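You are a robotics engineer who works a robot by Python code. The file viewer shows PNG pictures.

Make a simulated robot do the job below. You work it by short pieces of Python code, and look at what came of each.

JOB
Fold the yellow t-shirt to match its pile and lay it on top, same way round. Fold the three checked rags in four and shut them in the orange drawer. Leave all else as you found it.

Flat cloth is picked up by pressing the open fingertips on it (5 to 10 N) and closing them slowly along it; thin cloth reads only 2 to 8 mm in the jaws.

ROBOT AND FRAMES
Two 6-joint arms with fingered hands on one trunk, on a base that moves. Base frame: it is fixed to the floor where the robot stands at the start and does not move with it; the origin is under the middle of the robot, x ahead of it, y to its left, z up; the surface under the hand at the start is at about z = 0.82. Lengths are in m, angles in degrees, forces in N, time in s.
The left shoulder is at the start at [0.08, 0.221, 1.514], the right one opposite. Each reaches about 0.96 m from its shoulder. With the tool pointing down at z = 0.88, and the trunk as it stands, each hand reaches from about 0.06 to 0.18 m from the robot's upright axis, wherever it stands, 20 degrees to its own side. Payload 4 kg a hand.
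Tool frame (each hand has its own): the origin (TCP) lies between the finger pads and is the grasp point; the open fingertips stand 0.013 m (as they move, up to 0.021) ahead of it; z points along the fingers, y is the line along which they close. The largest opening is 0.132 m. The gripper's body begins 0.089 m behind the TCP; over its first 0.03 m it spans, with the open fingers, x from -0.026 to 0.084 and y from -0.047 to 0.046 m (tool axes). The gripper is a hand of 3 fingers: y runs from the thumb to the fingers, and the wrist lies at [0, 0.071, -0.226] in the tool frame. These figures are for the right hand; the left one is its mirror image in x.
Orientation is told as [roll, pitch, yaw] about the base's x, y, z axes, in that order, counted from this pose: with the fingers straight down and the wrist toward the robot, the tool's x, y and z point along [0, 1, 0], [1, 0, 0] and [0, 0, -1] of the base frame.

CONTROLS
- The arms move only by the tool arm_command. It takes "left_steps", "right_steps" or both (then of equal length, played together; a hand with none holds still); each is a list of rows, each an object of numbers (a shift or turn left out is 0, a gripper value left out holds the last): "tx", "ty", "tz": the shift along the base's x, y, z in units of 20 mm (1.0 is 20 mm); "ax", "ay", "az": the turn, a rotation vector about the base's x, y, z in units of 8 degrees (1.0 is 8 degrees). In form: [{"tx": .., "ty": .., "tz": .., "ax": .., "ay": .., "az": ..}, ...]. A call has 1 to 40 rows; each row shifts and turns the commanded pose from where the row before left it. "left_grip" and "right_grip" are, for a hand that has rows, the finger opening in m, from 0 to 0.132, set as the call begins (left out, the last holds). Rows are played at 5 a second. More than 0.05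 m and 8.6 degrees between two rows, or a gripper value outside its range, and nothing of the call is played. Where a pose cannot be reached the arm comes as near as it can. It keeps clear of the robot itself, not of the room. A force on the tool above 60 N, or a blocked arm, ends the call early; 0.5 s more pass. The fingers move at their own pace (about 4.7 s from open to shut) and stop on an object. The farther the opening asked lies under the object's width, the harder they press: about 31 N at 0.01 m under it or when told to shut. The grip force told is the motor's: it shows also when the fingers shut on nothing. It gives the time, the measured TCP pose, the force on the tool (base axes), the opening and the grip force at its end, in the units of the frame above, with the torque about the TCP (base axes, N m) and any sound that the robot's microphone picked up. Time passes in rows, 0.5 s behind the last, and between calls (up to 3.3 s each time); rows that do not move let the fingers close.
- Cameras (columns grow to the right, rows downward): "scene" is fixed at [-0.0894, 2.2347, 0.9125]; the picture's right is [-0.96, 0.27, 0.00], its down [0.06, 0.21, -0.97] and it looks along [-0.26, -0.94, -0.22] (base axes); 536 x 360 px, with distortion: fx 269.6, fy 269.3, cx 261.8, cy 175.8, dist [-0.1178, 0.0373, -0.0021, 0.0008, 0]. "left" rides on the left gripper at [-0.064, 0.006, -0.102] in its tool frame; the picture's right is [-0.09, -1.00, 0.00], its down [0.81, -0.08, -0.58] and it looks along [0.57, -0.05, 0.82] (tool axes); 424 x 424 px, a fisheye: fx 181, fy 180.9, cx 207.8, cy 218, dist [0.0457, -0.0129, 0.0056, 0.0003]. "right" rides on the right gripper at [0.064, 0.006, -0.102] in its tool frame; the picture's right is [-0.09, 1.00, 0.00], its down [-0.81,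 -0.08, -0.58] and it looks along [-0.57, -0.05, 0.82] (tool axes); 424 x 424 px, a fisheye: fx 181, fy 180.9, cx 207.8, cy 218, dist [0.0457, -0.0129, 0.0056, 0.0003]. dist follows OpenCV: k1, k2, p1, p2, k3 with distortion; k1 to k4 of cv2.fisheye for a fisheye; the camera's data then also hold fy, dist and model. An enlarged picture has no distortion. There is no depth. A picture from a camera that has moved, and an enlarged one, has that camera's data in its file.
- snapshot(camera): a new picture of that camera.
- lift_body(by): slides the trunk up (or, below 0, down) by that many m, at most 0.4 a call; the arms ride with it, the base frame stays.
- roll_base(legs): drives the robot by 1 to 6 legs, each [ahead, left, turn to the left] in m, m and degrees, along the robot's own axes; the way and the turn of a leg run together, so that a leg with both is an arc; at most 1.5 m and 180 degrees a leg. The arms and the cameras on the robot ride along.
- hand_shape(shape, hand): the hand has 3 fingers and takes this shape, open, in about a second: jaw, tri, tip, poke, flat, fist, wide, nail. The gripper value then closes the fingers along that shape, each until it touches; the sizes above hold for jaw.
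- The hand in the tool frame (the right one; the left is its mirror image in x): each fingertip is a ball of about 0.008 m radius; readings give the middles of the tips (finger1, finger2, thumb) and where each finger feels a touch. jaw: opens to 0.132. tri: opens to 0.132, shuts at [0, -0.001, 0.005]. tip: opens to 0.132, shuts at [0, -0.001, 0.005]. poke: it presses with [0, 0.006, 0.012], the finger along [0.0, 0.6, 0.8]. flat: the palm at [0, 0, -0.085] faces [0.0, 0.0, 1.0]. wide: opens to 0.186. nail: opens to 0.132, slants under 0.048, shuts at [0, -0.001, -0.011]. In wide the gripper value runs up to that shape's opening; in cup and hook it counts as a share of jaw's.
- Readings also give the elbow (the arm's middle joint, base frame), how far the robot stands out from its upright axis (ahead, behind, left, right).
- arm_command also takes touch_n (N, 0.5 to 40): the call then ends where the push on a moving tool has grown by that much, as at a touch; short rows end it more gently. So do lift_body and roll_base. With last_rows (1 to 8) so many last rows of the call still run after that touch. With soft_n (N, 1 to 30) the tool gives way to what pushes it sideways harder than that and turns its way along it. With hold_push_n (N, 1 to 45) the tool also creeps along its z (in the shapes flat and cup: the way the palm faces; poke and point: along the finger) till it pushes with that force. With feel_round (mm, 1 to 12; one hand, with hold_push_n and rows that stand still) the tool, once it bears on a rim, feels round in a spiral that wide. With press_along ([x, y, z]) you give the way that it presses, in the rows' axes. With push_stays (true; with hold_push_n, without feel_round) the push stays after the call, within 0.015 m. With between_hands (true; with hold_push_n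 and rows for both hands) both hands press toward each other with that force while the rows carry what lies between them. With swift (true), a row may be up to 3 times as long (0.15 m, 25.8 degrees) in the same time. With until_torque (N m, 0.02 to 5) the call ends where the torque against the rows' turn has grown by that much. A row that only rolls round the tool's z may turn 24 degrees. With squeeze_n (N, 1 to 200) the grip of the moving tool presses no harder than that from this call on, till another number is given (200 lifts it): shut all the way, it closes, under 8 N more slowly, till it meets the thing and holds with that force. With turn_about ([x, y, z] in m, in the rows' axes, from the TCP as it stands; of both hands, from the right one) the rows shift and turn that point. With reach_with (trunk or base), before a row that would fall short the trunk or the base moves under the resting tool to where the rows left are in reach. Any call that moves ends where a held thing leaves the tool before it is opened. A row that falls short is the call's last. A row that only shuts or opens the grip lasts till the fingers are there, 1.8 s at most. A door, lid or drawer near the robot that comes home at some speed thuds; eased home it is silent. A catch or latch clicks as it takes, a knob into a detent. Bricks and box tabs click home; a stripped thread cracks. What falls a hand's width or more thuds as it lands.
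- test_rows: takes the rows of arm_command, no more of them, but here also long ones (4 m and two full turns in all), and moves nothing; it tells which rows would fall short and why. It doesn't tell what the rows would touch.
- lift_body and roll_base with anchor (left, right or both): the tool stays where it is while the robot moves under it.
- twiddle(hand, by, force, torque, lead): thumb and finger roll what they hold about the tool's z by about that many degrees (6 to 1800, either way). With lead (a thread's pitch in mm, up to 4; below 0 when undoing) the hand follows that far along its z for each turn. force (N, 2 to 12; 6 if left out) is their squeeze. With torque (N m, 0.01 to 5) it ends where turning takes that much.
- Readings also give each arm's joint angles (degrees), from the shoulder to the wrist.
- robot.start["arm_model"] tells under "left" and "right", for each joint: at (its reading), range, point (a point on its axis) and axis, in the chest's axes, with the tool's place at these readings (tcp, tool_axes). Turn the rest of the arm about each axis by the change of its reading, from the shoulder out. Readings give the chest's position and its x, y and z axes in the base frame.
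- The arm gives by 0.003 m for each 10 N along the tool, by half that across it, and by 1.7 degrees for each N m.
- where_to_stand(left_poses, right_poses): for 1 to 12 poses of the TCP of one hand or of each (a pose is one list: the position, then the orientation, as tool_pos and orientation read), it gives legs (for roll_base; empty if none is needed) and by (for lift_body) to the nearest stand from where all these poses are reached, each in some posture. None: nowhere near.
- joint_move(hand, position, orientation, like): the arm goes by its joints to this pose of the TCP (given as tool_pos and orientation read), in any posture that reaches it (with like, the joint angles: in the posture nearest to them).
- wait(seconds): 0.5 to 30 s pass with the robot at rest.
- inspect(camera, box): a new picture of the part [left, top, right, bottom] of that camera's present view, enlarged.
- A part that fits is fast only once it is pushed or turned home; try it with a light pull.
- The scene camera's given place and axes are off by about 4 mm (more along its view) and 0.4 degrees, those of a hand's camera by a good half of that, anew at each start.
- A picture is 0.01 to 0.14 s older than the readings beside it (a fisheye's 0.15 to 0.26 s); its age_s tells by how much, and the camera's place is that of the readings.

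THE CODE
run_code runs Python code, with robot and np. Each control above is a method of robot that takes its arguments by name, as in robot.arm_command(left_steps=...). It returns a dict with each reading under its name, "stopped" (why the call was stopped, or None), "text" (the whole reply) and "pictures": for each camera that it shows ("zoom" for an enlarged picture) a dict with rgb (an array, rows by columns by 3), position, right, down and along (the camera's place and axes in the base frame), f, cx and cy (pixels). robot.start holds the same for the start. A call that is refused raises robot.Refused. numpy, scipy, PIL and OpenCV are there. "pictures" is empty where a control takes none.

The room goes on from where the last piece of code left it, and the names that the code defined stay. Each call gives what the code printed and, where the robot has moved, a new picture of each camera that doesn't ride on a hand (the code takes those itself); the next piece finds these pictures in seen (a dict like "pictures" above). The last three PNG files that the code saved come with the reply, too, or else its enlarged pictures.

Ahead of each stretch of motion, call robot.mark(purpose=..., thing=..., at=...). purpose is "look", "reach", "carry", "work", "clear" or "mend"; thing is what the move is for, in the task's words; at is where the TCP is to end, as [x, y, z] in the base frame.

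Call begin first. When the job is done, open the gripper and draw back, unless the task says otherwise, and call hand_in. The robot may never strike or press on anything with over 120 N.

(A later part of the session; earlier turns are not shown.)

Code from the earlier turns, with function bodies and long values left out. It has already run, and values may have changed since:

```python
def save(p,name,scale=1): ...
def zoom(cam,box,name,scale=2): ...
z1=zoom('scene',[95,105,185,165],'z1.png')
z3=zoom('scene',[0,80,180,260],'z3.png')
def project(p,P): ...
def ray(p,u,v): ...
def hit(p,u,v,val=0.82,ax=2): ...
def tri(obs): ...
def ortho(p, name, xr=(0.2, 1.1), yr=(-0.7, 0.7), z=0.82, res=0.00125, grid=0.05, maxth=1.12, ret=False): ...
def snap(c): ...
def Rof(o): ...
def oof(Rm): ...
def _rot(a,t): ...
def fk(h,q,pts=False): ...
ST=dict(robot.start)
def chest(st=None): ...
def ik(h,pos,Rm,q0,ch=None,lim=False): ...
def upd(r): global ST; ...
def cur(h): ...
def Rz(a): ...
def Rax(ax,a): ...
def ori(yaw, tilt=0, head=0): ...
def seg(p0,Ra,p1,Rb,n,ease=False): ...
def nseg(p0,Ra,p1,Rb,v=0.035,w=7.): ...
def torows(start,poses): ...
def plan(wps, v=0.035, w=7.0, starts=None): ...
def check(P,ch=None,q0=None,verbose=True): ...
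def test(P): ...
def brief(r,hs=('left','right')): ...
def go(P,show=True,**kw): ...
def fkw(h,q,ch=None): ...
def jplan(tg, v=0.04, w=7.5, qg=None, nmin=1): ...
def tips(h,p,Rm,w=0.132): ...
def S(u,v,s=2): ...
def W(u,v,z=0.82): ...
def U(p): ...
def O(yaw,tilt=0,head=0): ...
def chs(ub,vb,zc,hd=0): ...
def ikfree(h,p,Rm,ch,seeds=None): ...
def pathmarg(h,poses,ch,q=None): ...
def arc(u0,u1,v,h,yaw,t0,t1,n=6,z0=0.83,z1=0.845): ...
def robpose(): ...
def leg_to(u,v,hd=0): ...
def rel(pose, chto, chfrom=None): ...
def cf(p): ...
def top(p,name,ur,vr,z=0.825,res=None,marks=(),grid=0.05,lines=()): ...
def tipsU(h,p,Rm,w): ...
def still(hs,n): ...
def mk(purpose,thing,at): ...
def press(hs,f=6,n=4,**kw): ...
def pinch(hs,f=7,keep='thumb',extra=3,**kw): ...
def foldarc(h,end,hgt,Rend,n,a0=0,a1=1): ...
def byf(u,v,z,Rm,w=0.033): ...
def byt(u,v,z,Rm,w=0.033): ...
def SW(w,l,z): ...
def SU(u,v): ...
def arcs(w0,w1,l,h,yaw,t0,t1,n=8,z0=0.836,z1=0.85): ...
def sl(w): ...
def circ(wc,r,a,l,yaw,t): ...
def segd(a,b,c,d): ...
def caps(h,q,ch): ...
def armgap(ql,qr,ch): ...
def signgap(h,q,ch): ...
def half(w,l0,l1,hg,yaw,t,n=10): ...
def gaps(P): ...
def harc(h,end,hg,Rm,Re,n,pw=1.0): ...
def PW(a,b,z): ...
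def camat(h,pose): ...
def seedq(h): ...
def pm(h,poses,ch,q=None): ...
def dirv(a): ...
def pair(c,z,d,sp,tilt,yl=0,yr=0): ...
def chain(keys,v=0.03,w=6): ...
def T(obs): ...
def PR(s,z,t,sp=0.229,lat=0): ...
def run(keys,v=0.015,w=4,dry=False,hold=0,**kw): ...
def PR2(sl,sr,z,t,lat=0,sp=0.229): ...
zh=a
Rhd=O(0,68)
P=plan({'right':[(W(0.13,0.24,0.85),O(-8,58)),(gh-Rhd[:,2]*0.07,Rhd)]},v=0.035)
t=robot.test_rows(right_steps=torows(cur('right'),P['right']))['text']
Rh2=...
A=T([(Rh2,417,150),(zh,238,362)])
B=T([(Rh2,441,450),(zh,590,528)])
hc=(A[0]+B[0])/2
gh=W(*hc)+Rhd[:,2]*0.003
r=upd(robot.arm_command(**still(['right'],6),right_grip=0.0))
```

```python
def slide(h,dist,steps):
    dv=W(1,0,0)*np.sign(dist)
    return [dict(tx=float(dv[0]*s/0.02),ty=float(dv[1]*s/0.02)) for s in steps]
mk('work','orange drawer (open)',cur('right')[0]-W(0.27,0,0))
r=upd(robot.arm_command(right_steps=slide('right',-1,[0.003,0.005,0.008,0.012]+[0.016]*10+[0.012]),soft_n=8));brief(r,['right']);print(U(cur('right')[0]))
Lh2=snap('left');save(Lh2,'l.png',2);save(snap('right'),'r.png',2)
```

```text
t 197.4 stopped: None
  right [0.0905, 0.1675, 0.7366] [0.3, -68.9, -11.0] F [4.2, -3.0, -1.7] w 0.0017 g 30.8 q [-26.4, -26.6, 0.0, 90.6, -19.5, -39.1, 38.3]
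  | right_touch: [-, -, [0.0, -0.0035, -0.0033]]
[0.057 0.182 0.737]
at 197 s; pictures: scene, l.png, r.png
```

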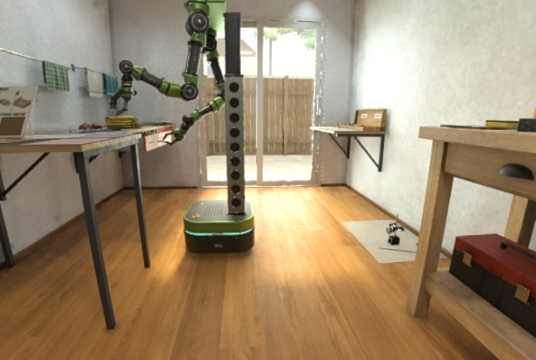

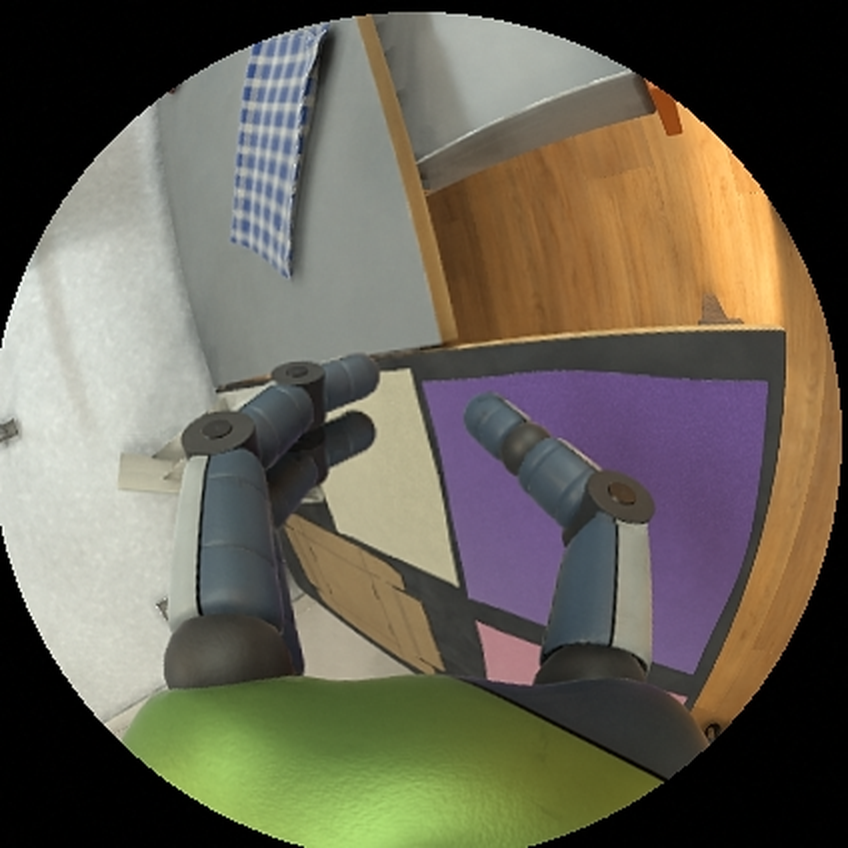

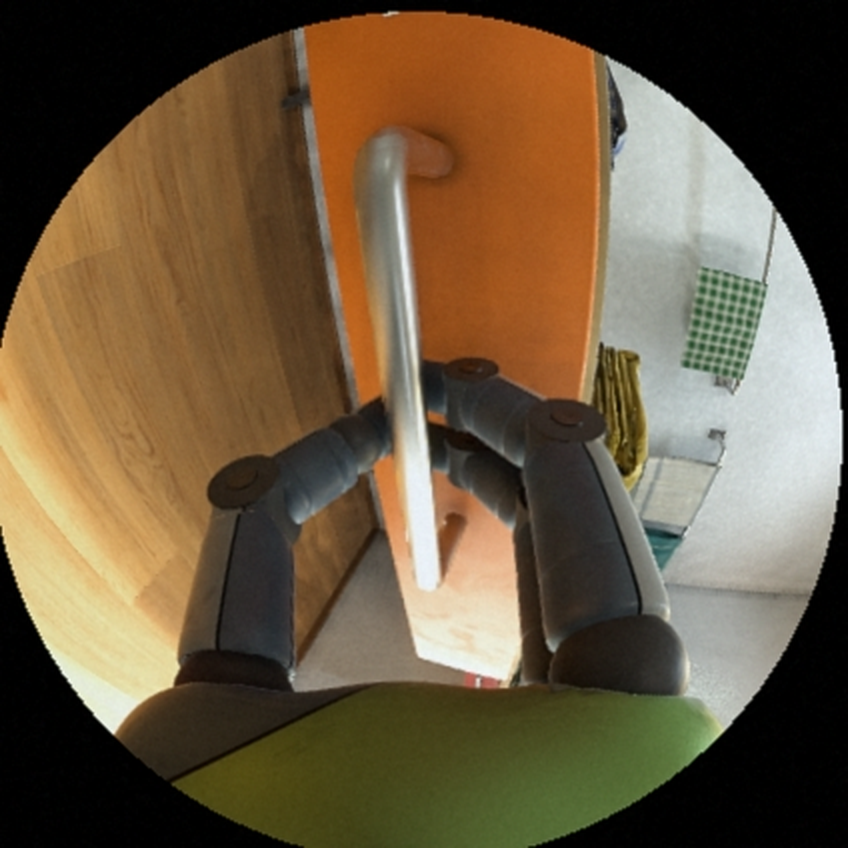

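```python
r=upd(robot.arm_command(right_steps=slide('right',-1,[0.01]*8),soft_n=8,touch_n=14));brief(r,['right']);print(U(cur('right')[0]))
DO=0.254-U(cur('right')[0])[0];print('open by',DO)
pr,Rr=cur('right')
P={'right':[(pr,Rr)]*5+plan({'right':[(pr-Rr[:,2]*0.035,Rr),(pr-Rr[:,2]*0.045+[0,0,0.08],O(-10,55))]},v=0.025)['right']};check(P)
print(robot.test_rows(right_steps=torows(cur('right'),P['right']))['text'][:300])
```

```text
t 201.1 stopped: None
  right [0.011, 0.1829, 0.7363] [0.6, -68.8, -11.3] F [4.3, -5.3, -0.9] w 0.0015 g 31.0 q [-49.2, -34.8, 0.0, 94.2, -31.5, -43.7, 68.8]
  | right_touch: [-, -, [0.0004, -0.0031, -0.0027]]
[-0.024  0.182  0.736]
open by 0.27778401068319025
right n 11 min margin 20 at 10 end q [-44. -45.   0. 123.  -7. -62.  53.] elbow end [-0.448  0.028  1.129] elbow zmin 1.09
every row is in reach
right fingertips at the last pose, as now bent (base frame): [[-0.028, 0.202, 0.835], [-0.035, 0.179, 0.832], [-0.034, 0.192, 0.832]]
at 201 s; pictures: scene
```

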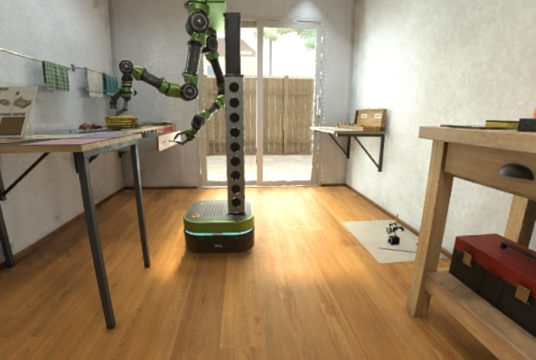

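```python
mk('clear','orange drawer handle',W(0.18,0.17,1.0))
P={'right':[(pr,Rr)]*5+plan({'right':[(pr-Rr[:,2]*0.035,Rr),(pr-Rr[:,2]*0.04+[0,0,0.09],O(-15,55)),(W(0.06,0.17,0.93),O(-55,38)),(W(0.17,0.15,0.99),O(-95,22))]},v=0.035,w=7)['right']};check(P);gaps(P)
t=robot.test_rows(right_steps=torows(cur('right'),P['right']))['text'];print(t[:300])
if t.startswith('every'):
    r=go(P,right_grip=0.034)
    Rd=snap('right');save(Rd,'r.png',2);top(Rd,'b.png',(-0.1,0.6),(-0.2,0.55),z=0.70);c_=zoom('scene',[110,115,200,175],'c.png')
```

```text
right n 23 min margin 15 at 12 end q [  4.   1.   0. 121.  42. -97.  97.] elbow end [-0.204  0.147  1.046] elbow zmin 1.04
arm gap min 0.273 at 8, sign gap min 0.633
every row is in reach
right fingertips at the last pose, as now bent (base frame): [[0.204, 0.112, 0.995], [0.183, 0.118, 0.986], [0.194, 0.118, 0.991]]
t 207.9 stopped: None
  right [0.1937, 0.1155, 0.9917] [21.8, 1.7, -105.3] F [0.0, 0.6, 0.7] w 0.0338 g 0.1 q [5.0, 0.5, 0.0, 122.4, 42.5, -98.3, 97.3]
at 208 s; pictures: scene, r.png, b.png, c.png
```

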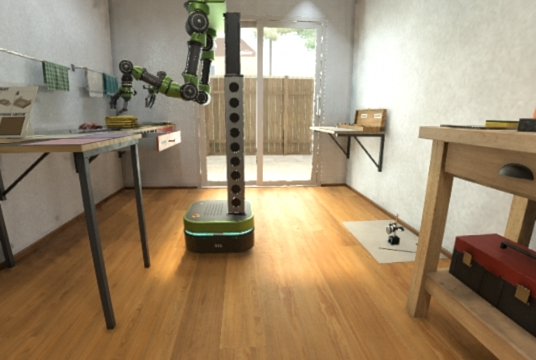

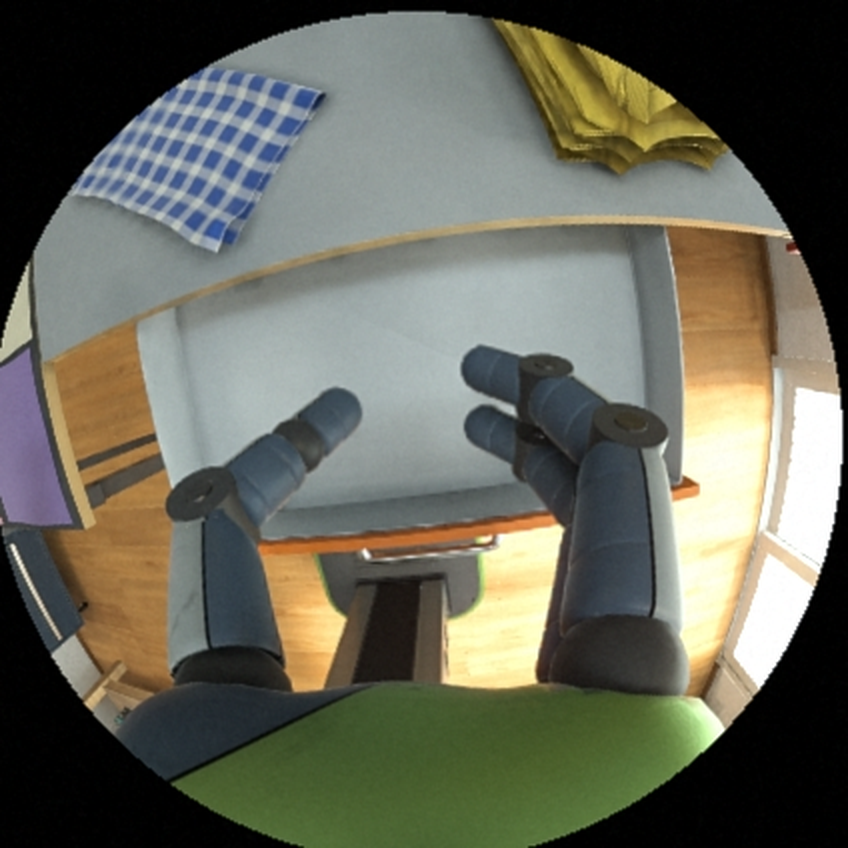

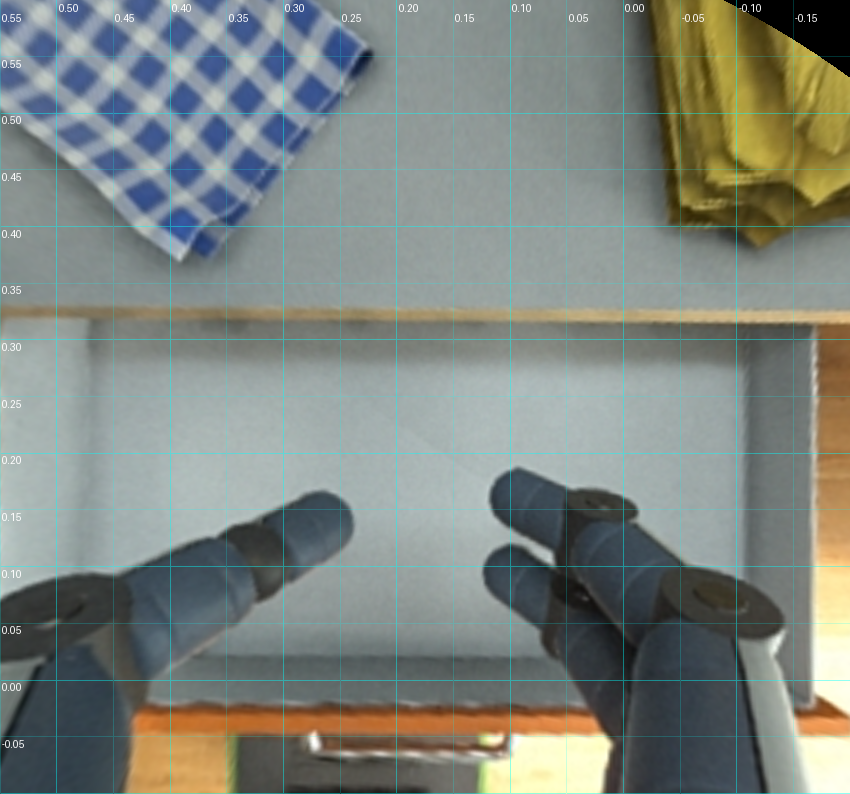

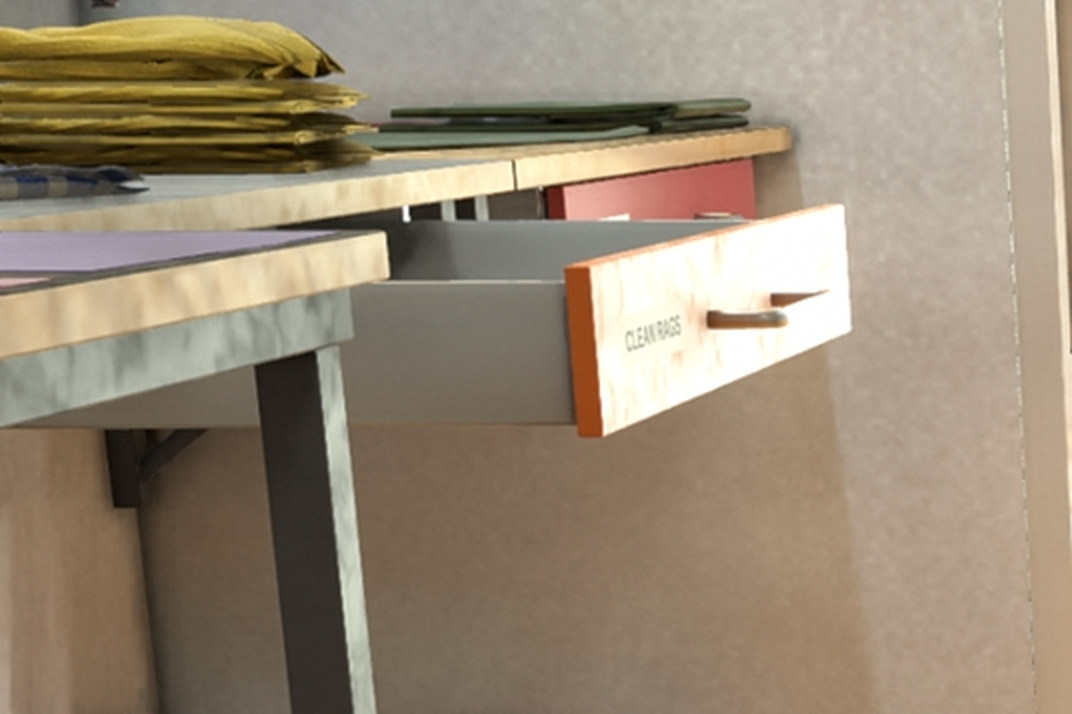

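```python
def pair2(c,z,D,sp,yl,yr,tilt=0):
    n=dirv(D+90)*sp/2
    return {'left':(W(*(np.array(c)+n),z),O(D+yl,tilt,D)),'right':(W(*(np.array(c)-n),z),O(D+yr,tilt,D))}
SEED={'left':[0,10,0,90,30,-70,120],'right':[0,10,0,90,30,-70,120]}
def evalkeys(keys,ch):
    P=chain(keys);o={h:pm(h,P[h],ch,SEED[h]) for h in P}
    g=min(armgap(a,b,ch) for a,b in zip(o['left'][1][::2],o['right'][1][::2]))
    return [int(o[h][0]) for h in o],round(g,3),o
cp=np.array([0.392,0.256])
for yl in(100,118):
  for ub,vb,hd in((-0.15,0.25,0),(-0.15,0.15,10),(-0.14,0.12,20),(-0.14,0.2,20)):
    for zc in(1.42,1.48):
        ch=chs(ub,vb,zc,hd)
        m,g,o=evalkeys([pair2(cp,0.835,52,0.12,yl,-150),pair2(cp+0.05*dirv(52),0.95,52,0.12,yl,-150),pair2(cp+0.06*dirv(52),1.09,45,0.12,yl,-150,12)],ch)
        print('pick',yl,ub,vb,hd,zc,m,g)
for ub,vb,hd in((-0.15,0.32,0),(-0.22,0.32,0),(-0.28,0.32,0)):
    for zc in(1.42,1.48):
        ch=chs(ub,vb,zc,hd)
        m,g,o=evalkeys([pair2((0.09,0.335),0.98,0,0.12,110,-150),pair2((0.225,0.335),0.84,0,0.12,110,-150),pair2((0.10,0.335),0.725,0,0.12,110,-150)],ch)
        print('lay',ub,vb,hd,zc,m,g,o['left'][1][0].round(0),o['right'][1][0].round(0))
```

```text
pick 100 -0.15 0.25 0 1.42 [0, 22] 0.023
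pick 100 -0.15 0.25 0 1.48 [1, 28] 0.023
pick 100 -0.15 0.15 10 1.42 [15, 26] 0.023
pick 100 -0.15 0.15 10 1.48 [18, 33] 0.023
pick 100 -0.14 0.12 20 1.42 [19, 25] 0.023
pick 100 -0.14 0.12 20 1.48 [22, 32] 0.023
pick 100 -0.14 0.2 20 1.42 [8, 19] 0.023
pick 100 -0.14 0.2 20 1.48 [11, 26] 0.023
pick 118 -0.15 0.25 0 1.42 [-23, 22] 0.027
pick 118 -0.15 0.25 0 1.48 [-25, 28] 0.027
pick 118 -0.15 0.15 10 1.42 [-7, 26] 0.027
pick 118 -0.15 0.15 10 1.48 [-7, 33] 0.027
pick 118 -0.14 0.12 20 1.42 [-2, 25] 0.027
pick 118 -0.14 0.12 20 1.48 [-2, 32] 0.027
pick 118 -0.14 0.2 20 1.42 [-14, 19] 0.027
pick 118 -0.14 0.2 20 1.48 [-15, 26] 0.027
lay -0.15 0.32 0 1.42 [2, -42] 0.025 [-26. -30.   0. 144.  27. -84. 141.] [-50. -27.   0. 143. -13. -78. 198.]
lay -0.15 0.32 0 1.48 [11, -49] 0.025 [-26. -32.   0. 136.  28. -74. 136.] [-50. -30.   0. 135. -14. -67. 201.]
lay -0.22 0.32 0 1.42 [10, -21] 0.025 [-19. -18.   0. 137.  30. -91. 137.] [-37. -18.   0. 137.  -5. -80. 186.]
lay -0.22 0.32 0 1.48 [18, -24] 0.025 [-19. -21.   0. 129.  30. -81. 132.] [-37. -21.   0. 129.  -5. -68. 187.]
lay -0.28 0.32 0 1.42 [18, -9] 0.025 [-15.  -8.   0. 129.  32. -94. 135.] [-30. -10.   0. 130.   0. -81. 180.]
lay -0.28 0.32 0 1.48 [25, -9] 0.025 [-15. -12.   0. 121.  32. -85. 129.] [-30. -13.   0. 123.   0. -70. 180.]
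at 208 s; pictures: none, as the robot has not moved
```

```python
for ub,vb,hd in((-0.27,0.42,0),(-0.25,0.43,-10)):
    m,g,o=evalkeys([pair2((0.09,0.335),0.98,0,0.12,100,-150),pair2((0.225,0.335),0.84,0,0.12,100,-150),pair2((0.10,0.335),0.725,0,0.12,100,-150)],chs(ub,vb,1.42,hd));print(m,g,o['left'][1][-1].round(0),o['right'][1][-1].round(0))
chP=chs(-0.14,0.14,1.42,18)
K=pair2(cp,0.90,52,0.125,100,-150)
tg={h:rel(K[h],chP) for h in K};qg={h:pm(h,[K[h]],chP,SEED[h])[1][0] for h in K};print(qg,[U(tg[h][0]) for h in tg])
P=jplan(tg,v=0.045,w=8,qg=qg);check(P);gaps(P)
t=robot.test_rows(**{h+'_steps':torows(cur(h),P[h]) for h in P})['text'];print(t[:300])
for h in P: print(np.array([U(p) for p,_ in P[h]])[::3])
```

```text
[23, 9] 0.023 [-32.  -6.   0.  87.  35. -57. 119.] [-10. -20.   0.  99.  19. -42. 150.]
[16, 10] 0.023 [-27. -14.   0.  94.  33. -53. 123.] [-20. -18.   0.  97.  19. -43. 150.]
{'left': array([-24.105,   6.251,   0.   , 102.275,  14.778, -71.331, 158.16 ]), 'right': array([ -6.612,  14.486,   0.   ,  91.484,  32.987, -83.143, 125.398])} [array([0.156, 0.329, 0.899]), array([0.226, 0.225, 0.899])]
left n 23 min margin 2 at 0 end q [-24.   6.   0. 102.  15. -71. 158.] elbow end [-0.096  0.548  1.052] elbow zmin 1.05
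right n 23 min margin 17 at 0 end q [ -7.  14.   0.  92.  33. -83. 125.] elbow end [-0.116  0.149  1.067] elbow zmin 1.05
arm gap min 0.028 at 22, sign gap min 0.318
every row is in reach
left fingertips at the last pose, as now bent (base frame): [[0.213, 0.32, 0.895], [0.193, 0.307, 0.895], [0.229, 0.274, 0.896]]
right fingertips at the last pose, as now bent (base frame): [[0.258, 0.151, 0.894], [0.238, 0.165, 0.893], [0.279, 0.199, 0.895]]
[[0.2   0.638 0.957]
 [0.235 0.628 0.96 ]
 [0.255 0.614 0.961]
 [0.259 0.59  0.956]
 [0.249 0.554 0.944]
 [0.229 0.503 0.927]
 [0.201 0.437 0.91 ]
 [0.168 0.358 0.9  ]]
[[0.172 0.152 0.987]
 [0.181 0.16  0.974]
 [0.19  0.168 0.96 ]
 [0.199 0.177 0.948]
 [0.206 0.187 0.936]
 [0.213 0.198 0.924]
 [0.219 0.209 0.913]
 [0.224 0.221 0.903]]
at 208 s; pictures: scene
```

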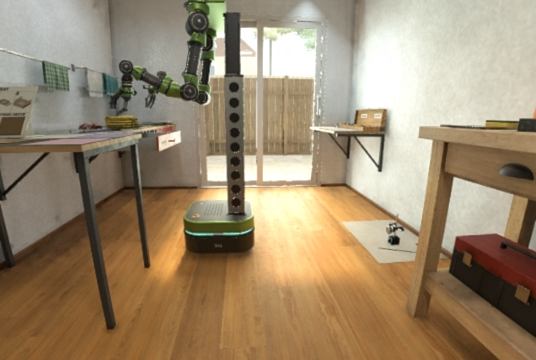

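```python
mk('reach','blue checked rag (short side)',K['left'][0]-[0,0,0.06])
r=go(P,left_grip=0.022,right_grip=0.024)
r=upd(robot.roll_base(legs=[leg_to(-0.14,0.14,18)]));brief(r);print(ST['robot x, y, heading'],U(cur('left')[0]),U(cur('right')[0]))
Lh=snap('left');Rh=snap('right')
top(Lh,'a.png',(0.28,0.50),(0.16,0.38),z=0.824,grid=0.02,marks=tipsU('left',*cur('left'),0.022)+tipsU('right',*cur('right'),0.024));top(Rh,'b.png',(0.28,0.50),(0.16,0.38),z=0.824,grid=0.02,marks=tipsU('left',*cur('left'),0.022)+tipsU('right',*cur('right'),0.024))
```

```text
t 214.0 stopped: None
  left [0.2163, 0.2944, 0.9001] [0.2, -0.2, 122.6] F [0.3, -0.3, 0.1] w 0.0219 g 0.1 q [-24.3, 6.0, 0.0, 103.1, 14.6, -71.8, 158.3]
  right [0.2637, 0.1777, 0.8987] [0.0, 0.1, -127.3] F [-0.3, -0.3, 0.3] w 0.0243 g 0.0 q [-6.4, 13.7, 0.0, 92.7, 33.1, -83.3, 125.4]
t 216.2 stopped: None
  left [0.3949, 0.2168, 0.9004] [0.2, -0.1, 140.5] F [0.7, 0.0, 0.1] w 0.0219 g 0.2 q [-24.4, 5.9, 0.0, 103.1, 14.6, -71.7, 158.4]
  right [0.4758, 0.1206, 0.9] [0.1, 0.0, -109.4] F [-0.5, -0.2, 0.0] w 0.0243 g 0.0 q [-6.4, 13.6, 0.0, 92.9, 33.1, -83.4, 125.4]
[-0.106, 0.1576, 6.4] [0.347 0.288 0.9  ] [0.444 0.208 0.9  ]
at 216 s; pictures: scene, a.png, b.png
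```

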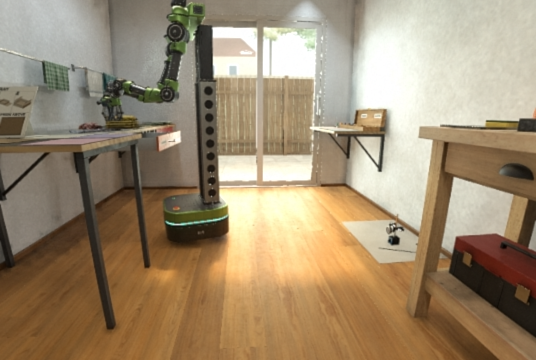

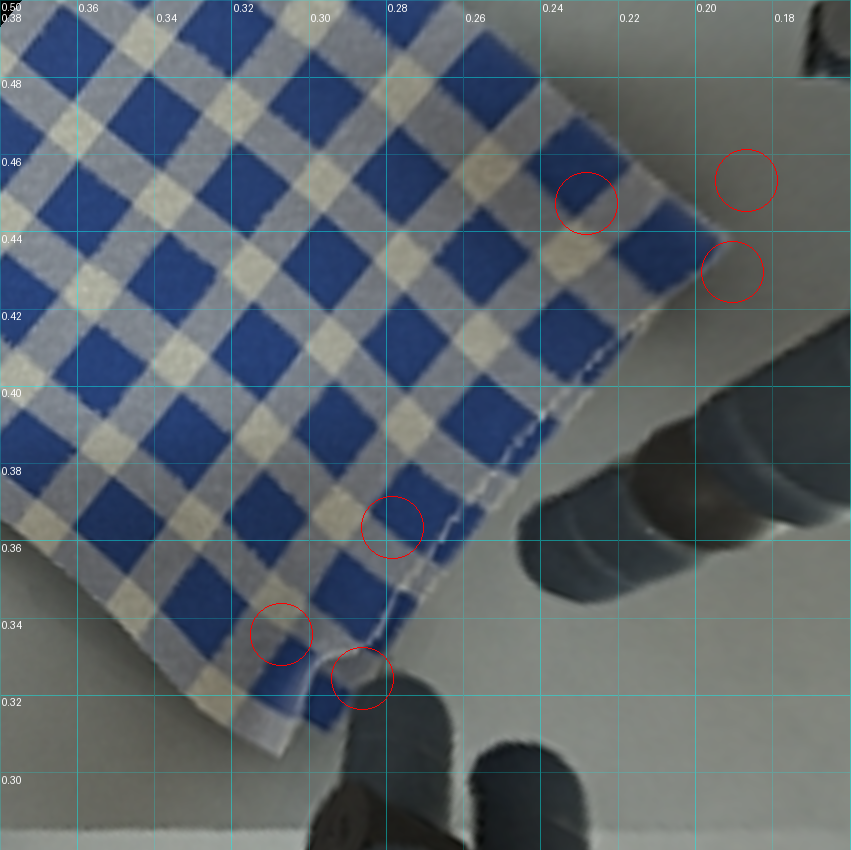

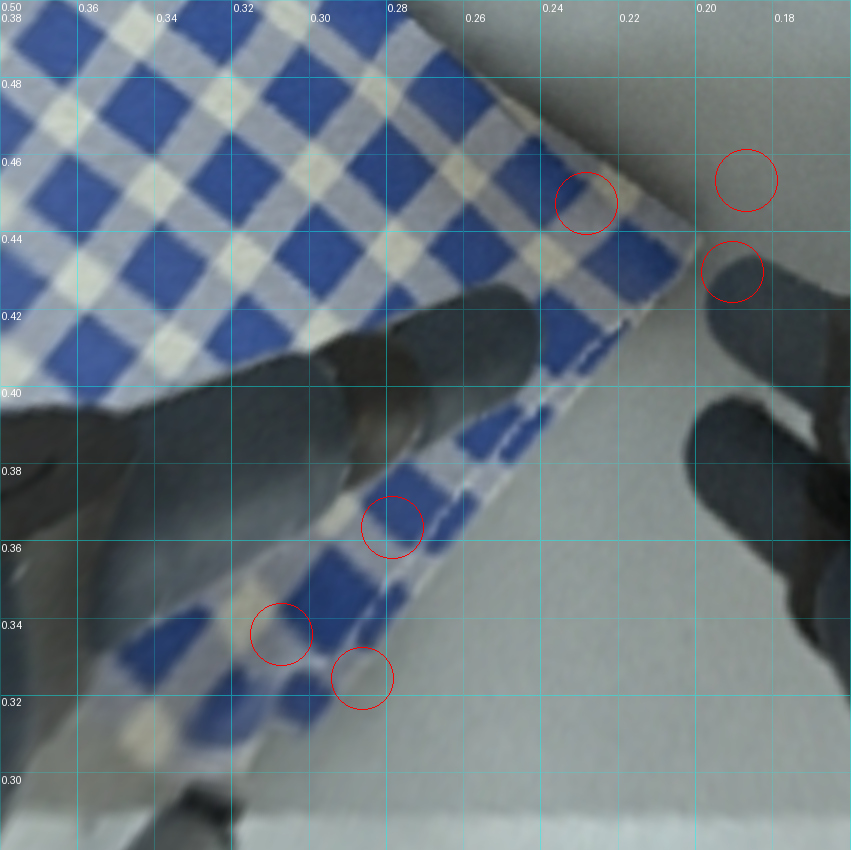

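```python
gl=(W(0.339,0.303,0.837),O(150));gr=(W(0.436,0.227,0.837),O(-98))
r=run([{'left':gl,'right':gr}],v=0.016)
if r:
    r=press(['left','right'],6,5)
    mk('work','blue checked rag (pinch)',cur('left')[0])
    if min(ST['left_force'][2],ST['right_force'][2])>3.5:
        r=pinch(['left','right'],f=6,keep={'left':'thumb','right':'none'})
    a=zoom('left',[120,110,310,300],'a.png');b=zoom('right',[110,110,300,300],'b.png')
```

```text
left n 5 min margin 15 at 0 end q [-22.   4.   0.  95.  18. -63. 151.] elbow end [0.005 0.369 1.049] elbow zmin 1.05
right n 5 min margin 33 at 0 end q [ -9.  14.   0.  82.  34. -73. 121.] elbow end [ 0.117 -0.02   1.065] elbow zmin 1.07
arm gap min 0.026 at 4, sign gap min 0.370
t 218.3 stopped: None
  left [0.3924, 0.2321, 0.8363] [0.2, 0.0, 139.1] F [-0.1, -0.6, 3.4] w 0.0228 g 0.0 q [-22.0, 3.3, 0.0, 95.4, 18.3, -62.8, 151.4]
  right [0.4732, 0.1393, 0.8359] [-0.1, 0.0, -109.0] F [0.0, -0.1, 1.5] w 0.0243 g 0.1 q [-8.9, 13.1, 0.0, 83.0, 33.6, -73.7, 121.4]
t 219.8 stopped: None
  left [0.3924, 0.2321, 0.8362] [0.2, 0.0, 139.1] F [-0.2, -0.6, 3.9] w 0.0233 g 0.0 q [-22.0, 3.4, 0.0, 95.3, 18.4, -62.8, 151.3]
  right [0.4734, 0.1398, 0.8353] [0.0, 0.1, -109.0] F [-1.0, -0.8, 6.2] w 0.025 g 0.0 q [-9.0, 13.2, 0.0, 82.8, 33.6, -73.4, 121.3]
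  | left_mean force: [-0.17, -0.52, 5.45]
  | right_mean force: [-0.15, -0.59, 4.94]
t 222.1 stopped: None
  left [0.3995, 0.2263, 0.8358] [0.2, 0.2, 139.1] F [2.4, -1.9, 2.6] w 0.0 g 30.5 q [-22.5, 4.5, 0.0, 93.9, 18.1, -62.2, 151.8]
  right [0.4725, 0.1398, 0.8341] [-0.2, 0.0, -109.0] F [-2.0, 1.2, 2.7] w 0.0 g 30.7 q [-9.0, 13.1, 0.0, 82.8, 33.6, -73.5, 121.3]
  | left_mean force: [0.82, -0.71, 4.69]
  | right_mean force: [-1.27, 0.41, 5.46]
at 222 s; pictures: scene, a.png, b.png
```

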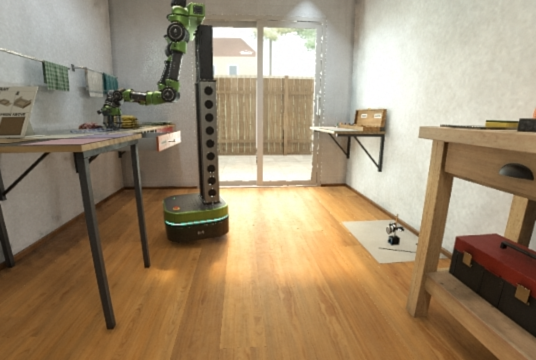

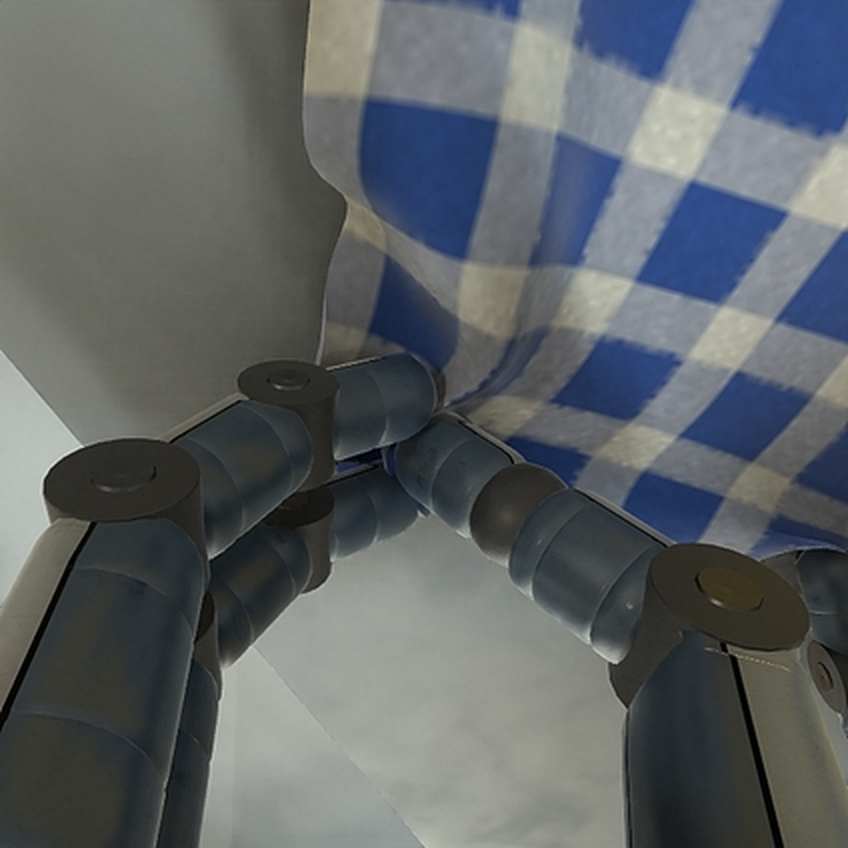

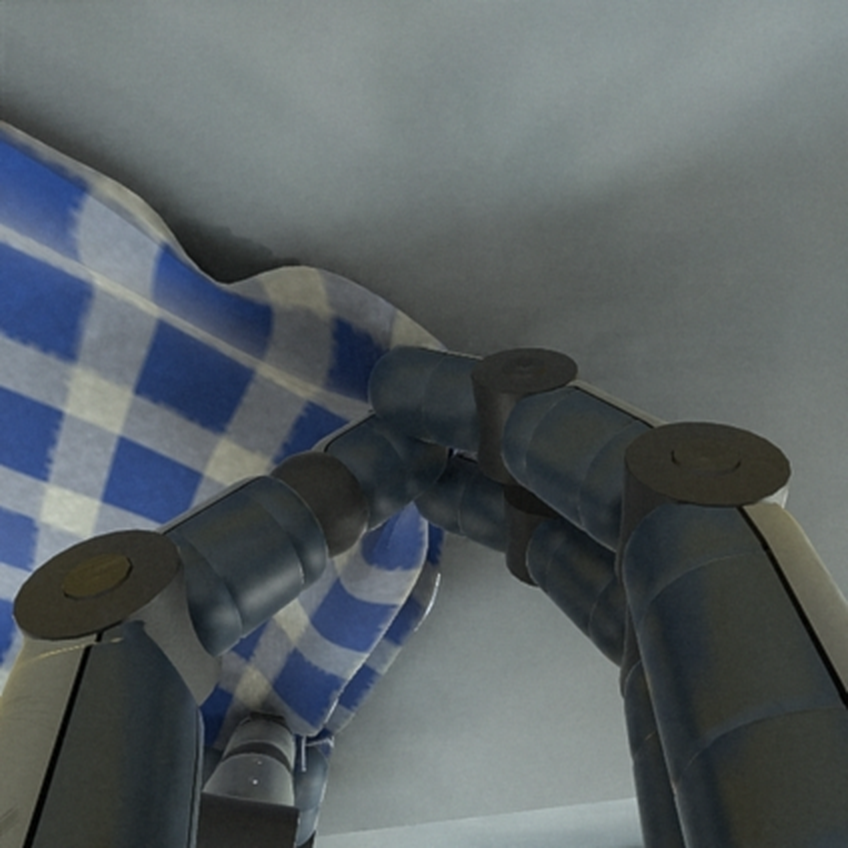

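```python
def pairnow():
    l=U(cur('left')[0]);r_=U(cur('right')[0]);c=(l+r_)/2;dv=l-r_
    D=np.degrees(np.arctan2(dv[1],dv[0]))-90;sp=np.hypot(dv[0],dv[1])
    return c,D,sp,{h:(O(D)).T@cur(h)[1] for h in('left','right')}
c0,D0,sp0,RR=pairnow();print(c0,D0,sp0)
def PP(c,z,D,sp=None,tilt=0):
    n=dirv(D+90)*(sp or sp0-0.002)/2
    return {'left':(W(*(np.array(c[:2])+n),z),O(D,tilt,D)@RR['left']),'right':(W(*(np.array(c[:2])-n),z),O(D,tilt,D)@RR['right'])}
mk('carry','blue checked rag',W(0.10,0.39,0.73))
r=run([PP(c0[:2]+0.01*dirv(D0),0.86,D0),PP(c0[:2]+0.05*dirv(D0),0.96,D0-4)],v=0.018)
save(snap('left'),'l.png',2);save(snap('right'),'r.png',2);c_=zoom('scene',[60,85,160,150],'c.png')
```

```text
[0.394 0.262 0.835] 51.062044758840045 0.1131867925157348
left n 9 min margin 20 at 0 end q [-16.  14.   0. 103.  23. -83. 148.] elbow end [0.073 0.363 1.066] elbow zmin 1.05
right n 9 min margin 30 at 8 end q [-12.  22.   0.  90.  29. -85. 136.] elbow end [0.167 0.001 1.088] elbow zmin 1.07
arm gap min 0.016 at 4, sign gap min 0.298
t 224.5 stopped: None
  left [0.441, 0.2604, 0.9587] [0.0, -0.1, 135.2] F [1.8, -2.5, -0.1] w 0.0 g 31.2 q [-16.5, 13.4, 0.0, 103.6, 21.7, -83.0, 149.0]
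  right [0.5077, 0.1701, 0.9593] [-0.3, 0.0, -112.7] F [-1.2, 1.7, 0.1] w 0.0 g 31.4 q [-11.5, 21.8, 0.0, 91.4, 29.4, -85.2, 135.9]
at 225 s; pictures: scene, l.png, r.png, c.png
```

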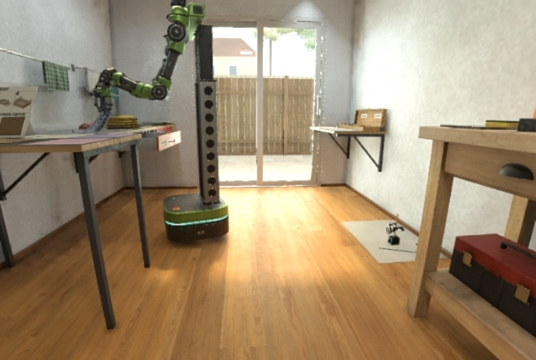

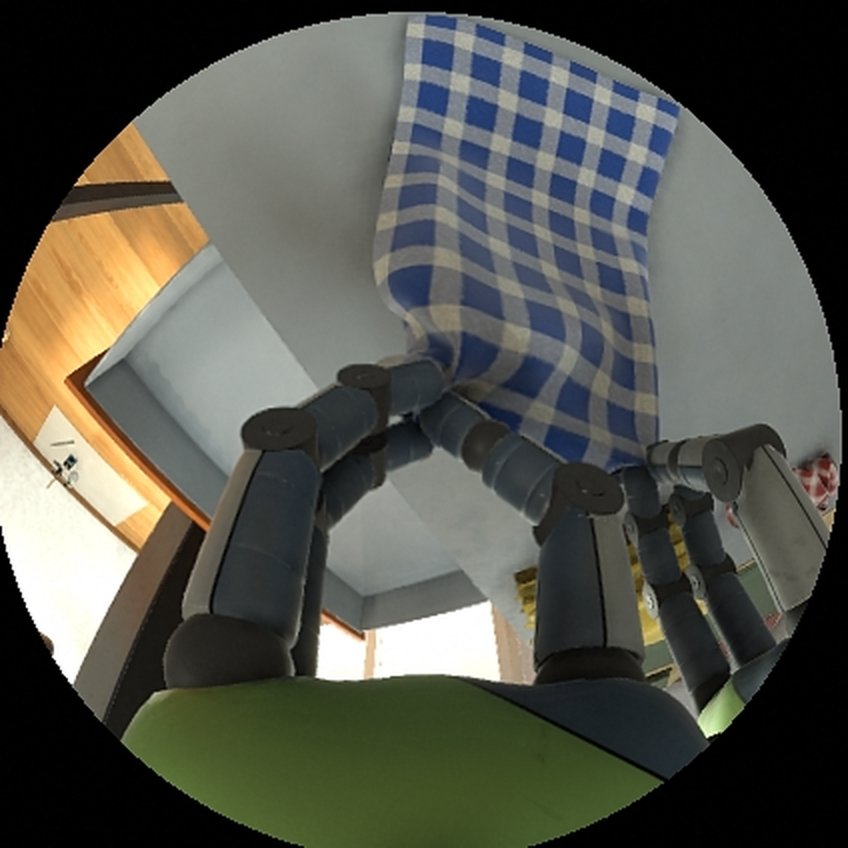

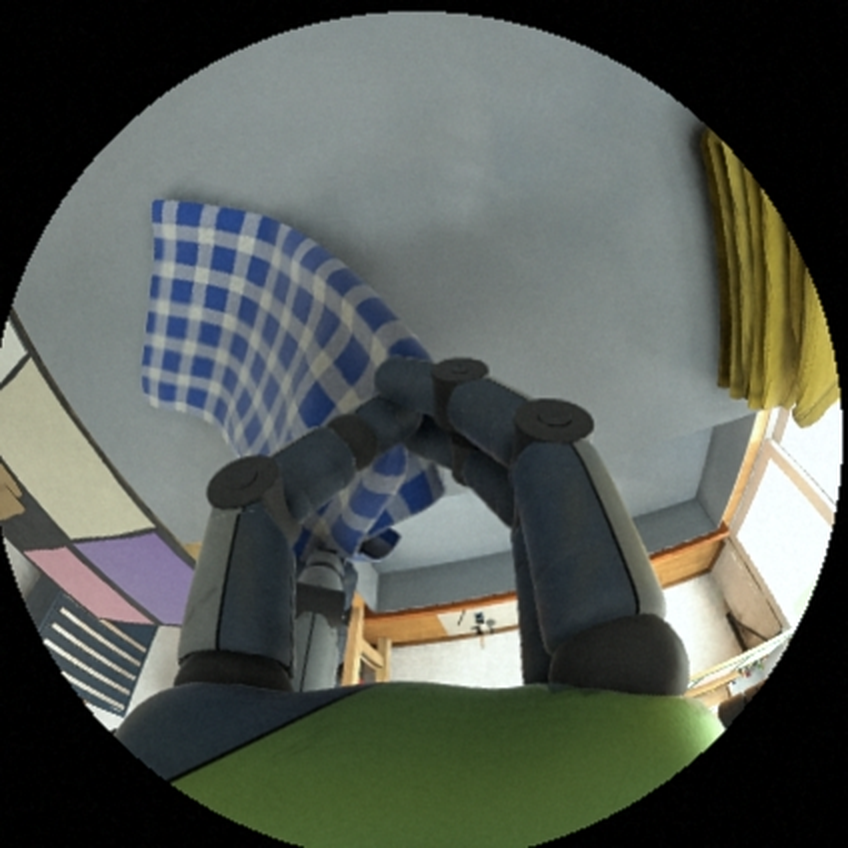

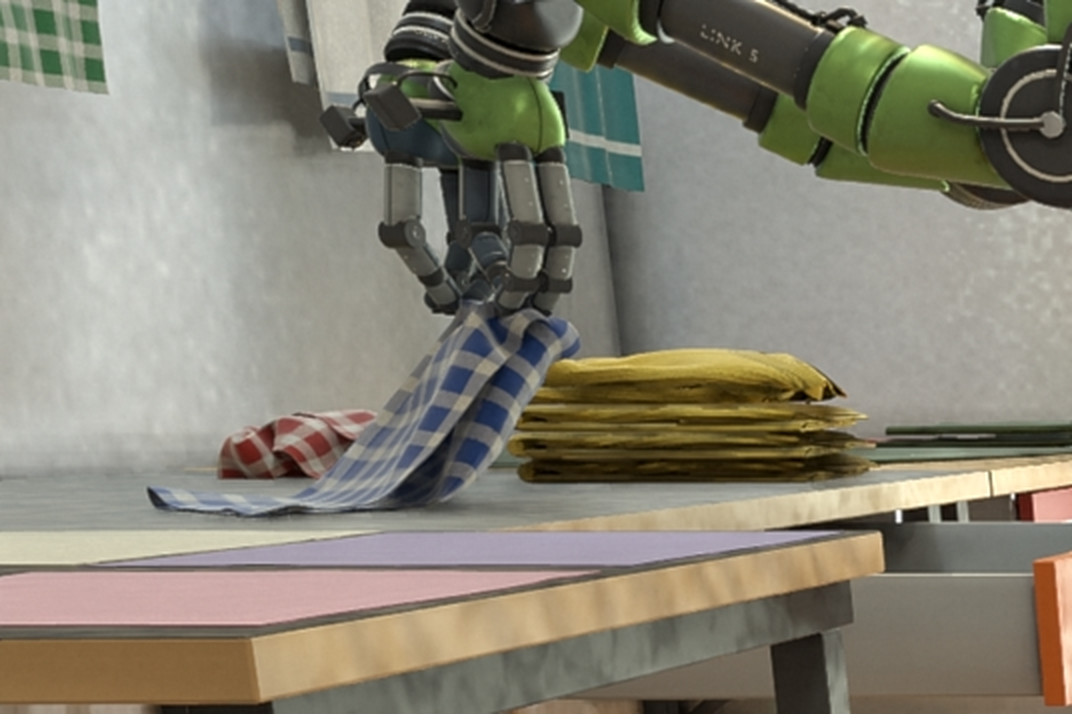

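```python
sp0=0.1115
chL=chs(-0.27,0.42,1.42,0)
K3=PP((0.14,0.335),1.10,0,tilt=14);K3={h:rel(K3[h],chL) for h in K3}
r=run([PP(c0[:2]+0.05*dirv(D0),1.05,D0-8,tilt=6),PP(c0[:2]+0.02*dirv(D0),1.105,D0-14,tilt=12),K3],v=0.018)
if r:
    r=upd(robot.roll_base(legs=[leg_to(-0.27,0.42,0)]));brief(r);print(ST['robot x, y, heading'],pairnow()[:3])
    save(snap('left'),'l.png',2);save(snap('right'),'r.png',2);c_=zoom('scene',[110,70,220,165],'c.png')
```

```text
left n 20 min margin 10 at 16 end q [ -34.    9.    0.  136.   23. -105.  142.] elbow end [0.033 0.341 1.056] elbow zmin 1.06
right n 20 min margin -4 at 19 end q [-12.  -6.   0. 152.  10. -94. 164.] elbow end [-0.003 -0.055  1.043] elbow zmin 1.04
arm gap min 0.013 at 14, sign gap min 0.299
NOT RUN right hand would fall short: row 19, 20 (row 19: joint 3 at its end (1 is at the shoulder); short by 0.015 m and 2.0 degrees; the last pose is in reach with the trunk moved by 0.1 m; with reach_with the robot looks for a place from which the rows are in reach)
left fingertips at the last pose, as now bent (base frame): [[0.316, 0.178, 1.098], [0.294, 0.172, 1.093], [0.307, 0.166, 1.098]]
right fin
at 225 s; pictures: scene
```

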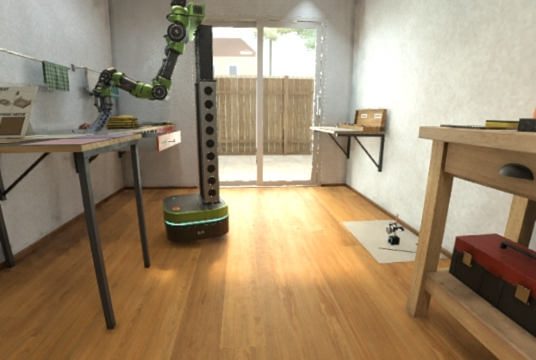

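```python
K3=PP((0.21,0.335),1.10,0,tilt=10);K3={h:rel(K3[h],chL) for h in K3}
r=run([PP(c0[:2]+0.05*dirv(D0),1.05,D0-8,tilt=6),PP(c0[:2]+0.02*dirv(D0),1.105,D0-14,tilt=12),K3],v=0.018)
if r:
    r=upd(robot.roll_base(legs=[leg_to(-0.27,0.42,0)]));brief(r);print(ST['robot x, y, heading'],pairnow()[:3])
    save(snap('left'),'l.png',2);save(snap('right'),'r.png',2);c_=zoom('scene',[100,70,210,165],'c.png')
```

```text
left n 17 min margin 9 at 16 end q [ -27.   18.    0.  123.   29. -106.  139.] elbow end [0.09  0.332 1.076] elbow zmin 1.07
right n 17 min margin 8 at 16 end q [ -9.   6.   0. 139.  13. -98. 163.] elbow end [ 0.076 -0.034  1.052] elbow zmin 1.05
arm gap min 0.013 at 12, sign gap min 0.299
t 228.7 stopped: None
  left [0.3745, 0.1824, 1.099] [-9.4, 1.7, 105.3] F [0.3, -1.8, -0.5] w 0.0 g 30.5 q [-27.3, 17.9, 0.0, 123.9, 28.9, -105.8, 139.8]
  right [0.3883, 0.0734, 1.0994] [5.0, 8.4, -142.3] F [-0.4, 2.6, 0.1] w 0.0 g 31.6 q [-8.5, 6.3, 0.0, 139.3, 13.2, -98.0, 163.5]
t 231.5 stopped: None
  left [0.2786, 0.3527, 1.0994] [-9.3, 1.8, 88.3] F [-0.4, -1.9, 0.1] w 0.0 g 31.2 q [-27.3, 17.8, 0.0, 124.0, 28.9, -105.8, 139.9]
  right [0.2598, 0.2444, 1.0999] [5.0, 8.3, -159.4] F [0.8, 1.6, 0.1] w 0.0 g 31.8 q [-8.5, 6.3, 0.0, 139.4, 13.1, -98.1, 163.5]
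[-0.1837, 0.4648, -10.2] (array([0.208, 0.344, 1.1  ]), np.float64(1.052055424759999), np.float64(0.10991965247397753))
at 233 s; pictures: scene, l.png, r.png, c.png
```

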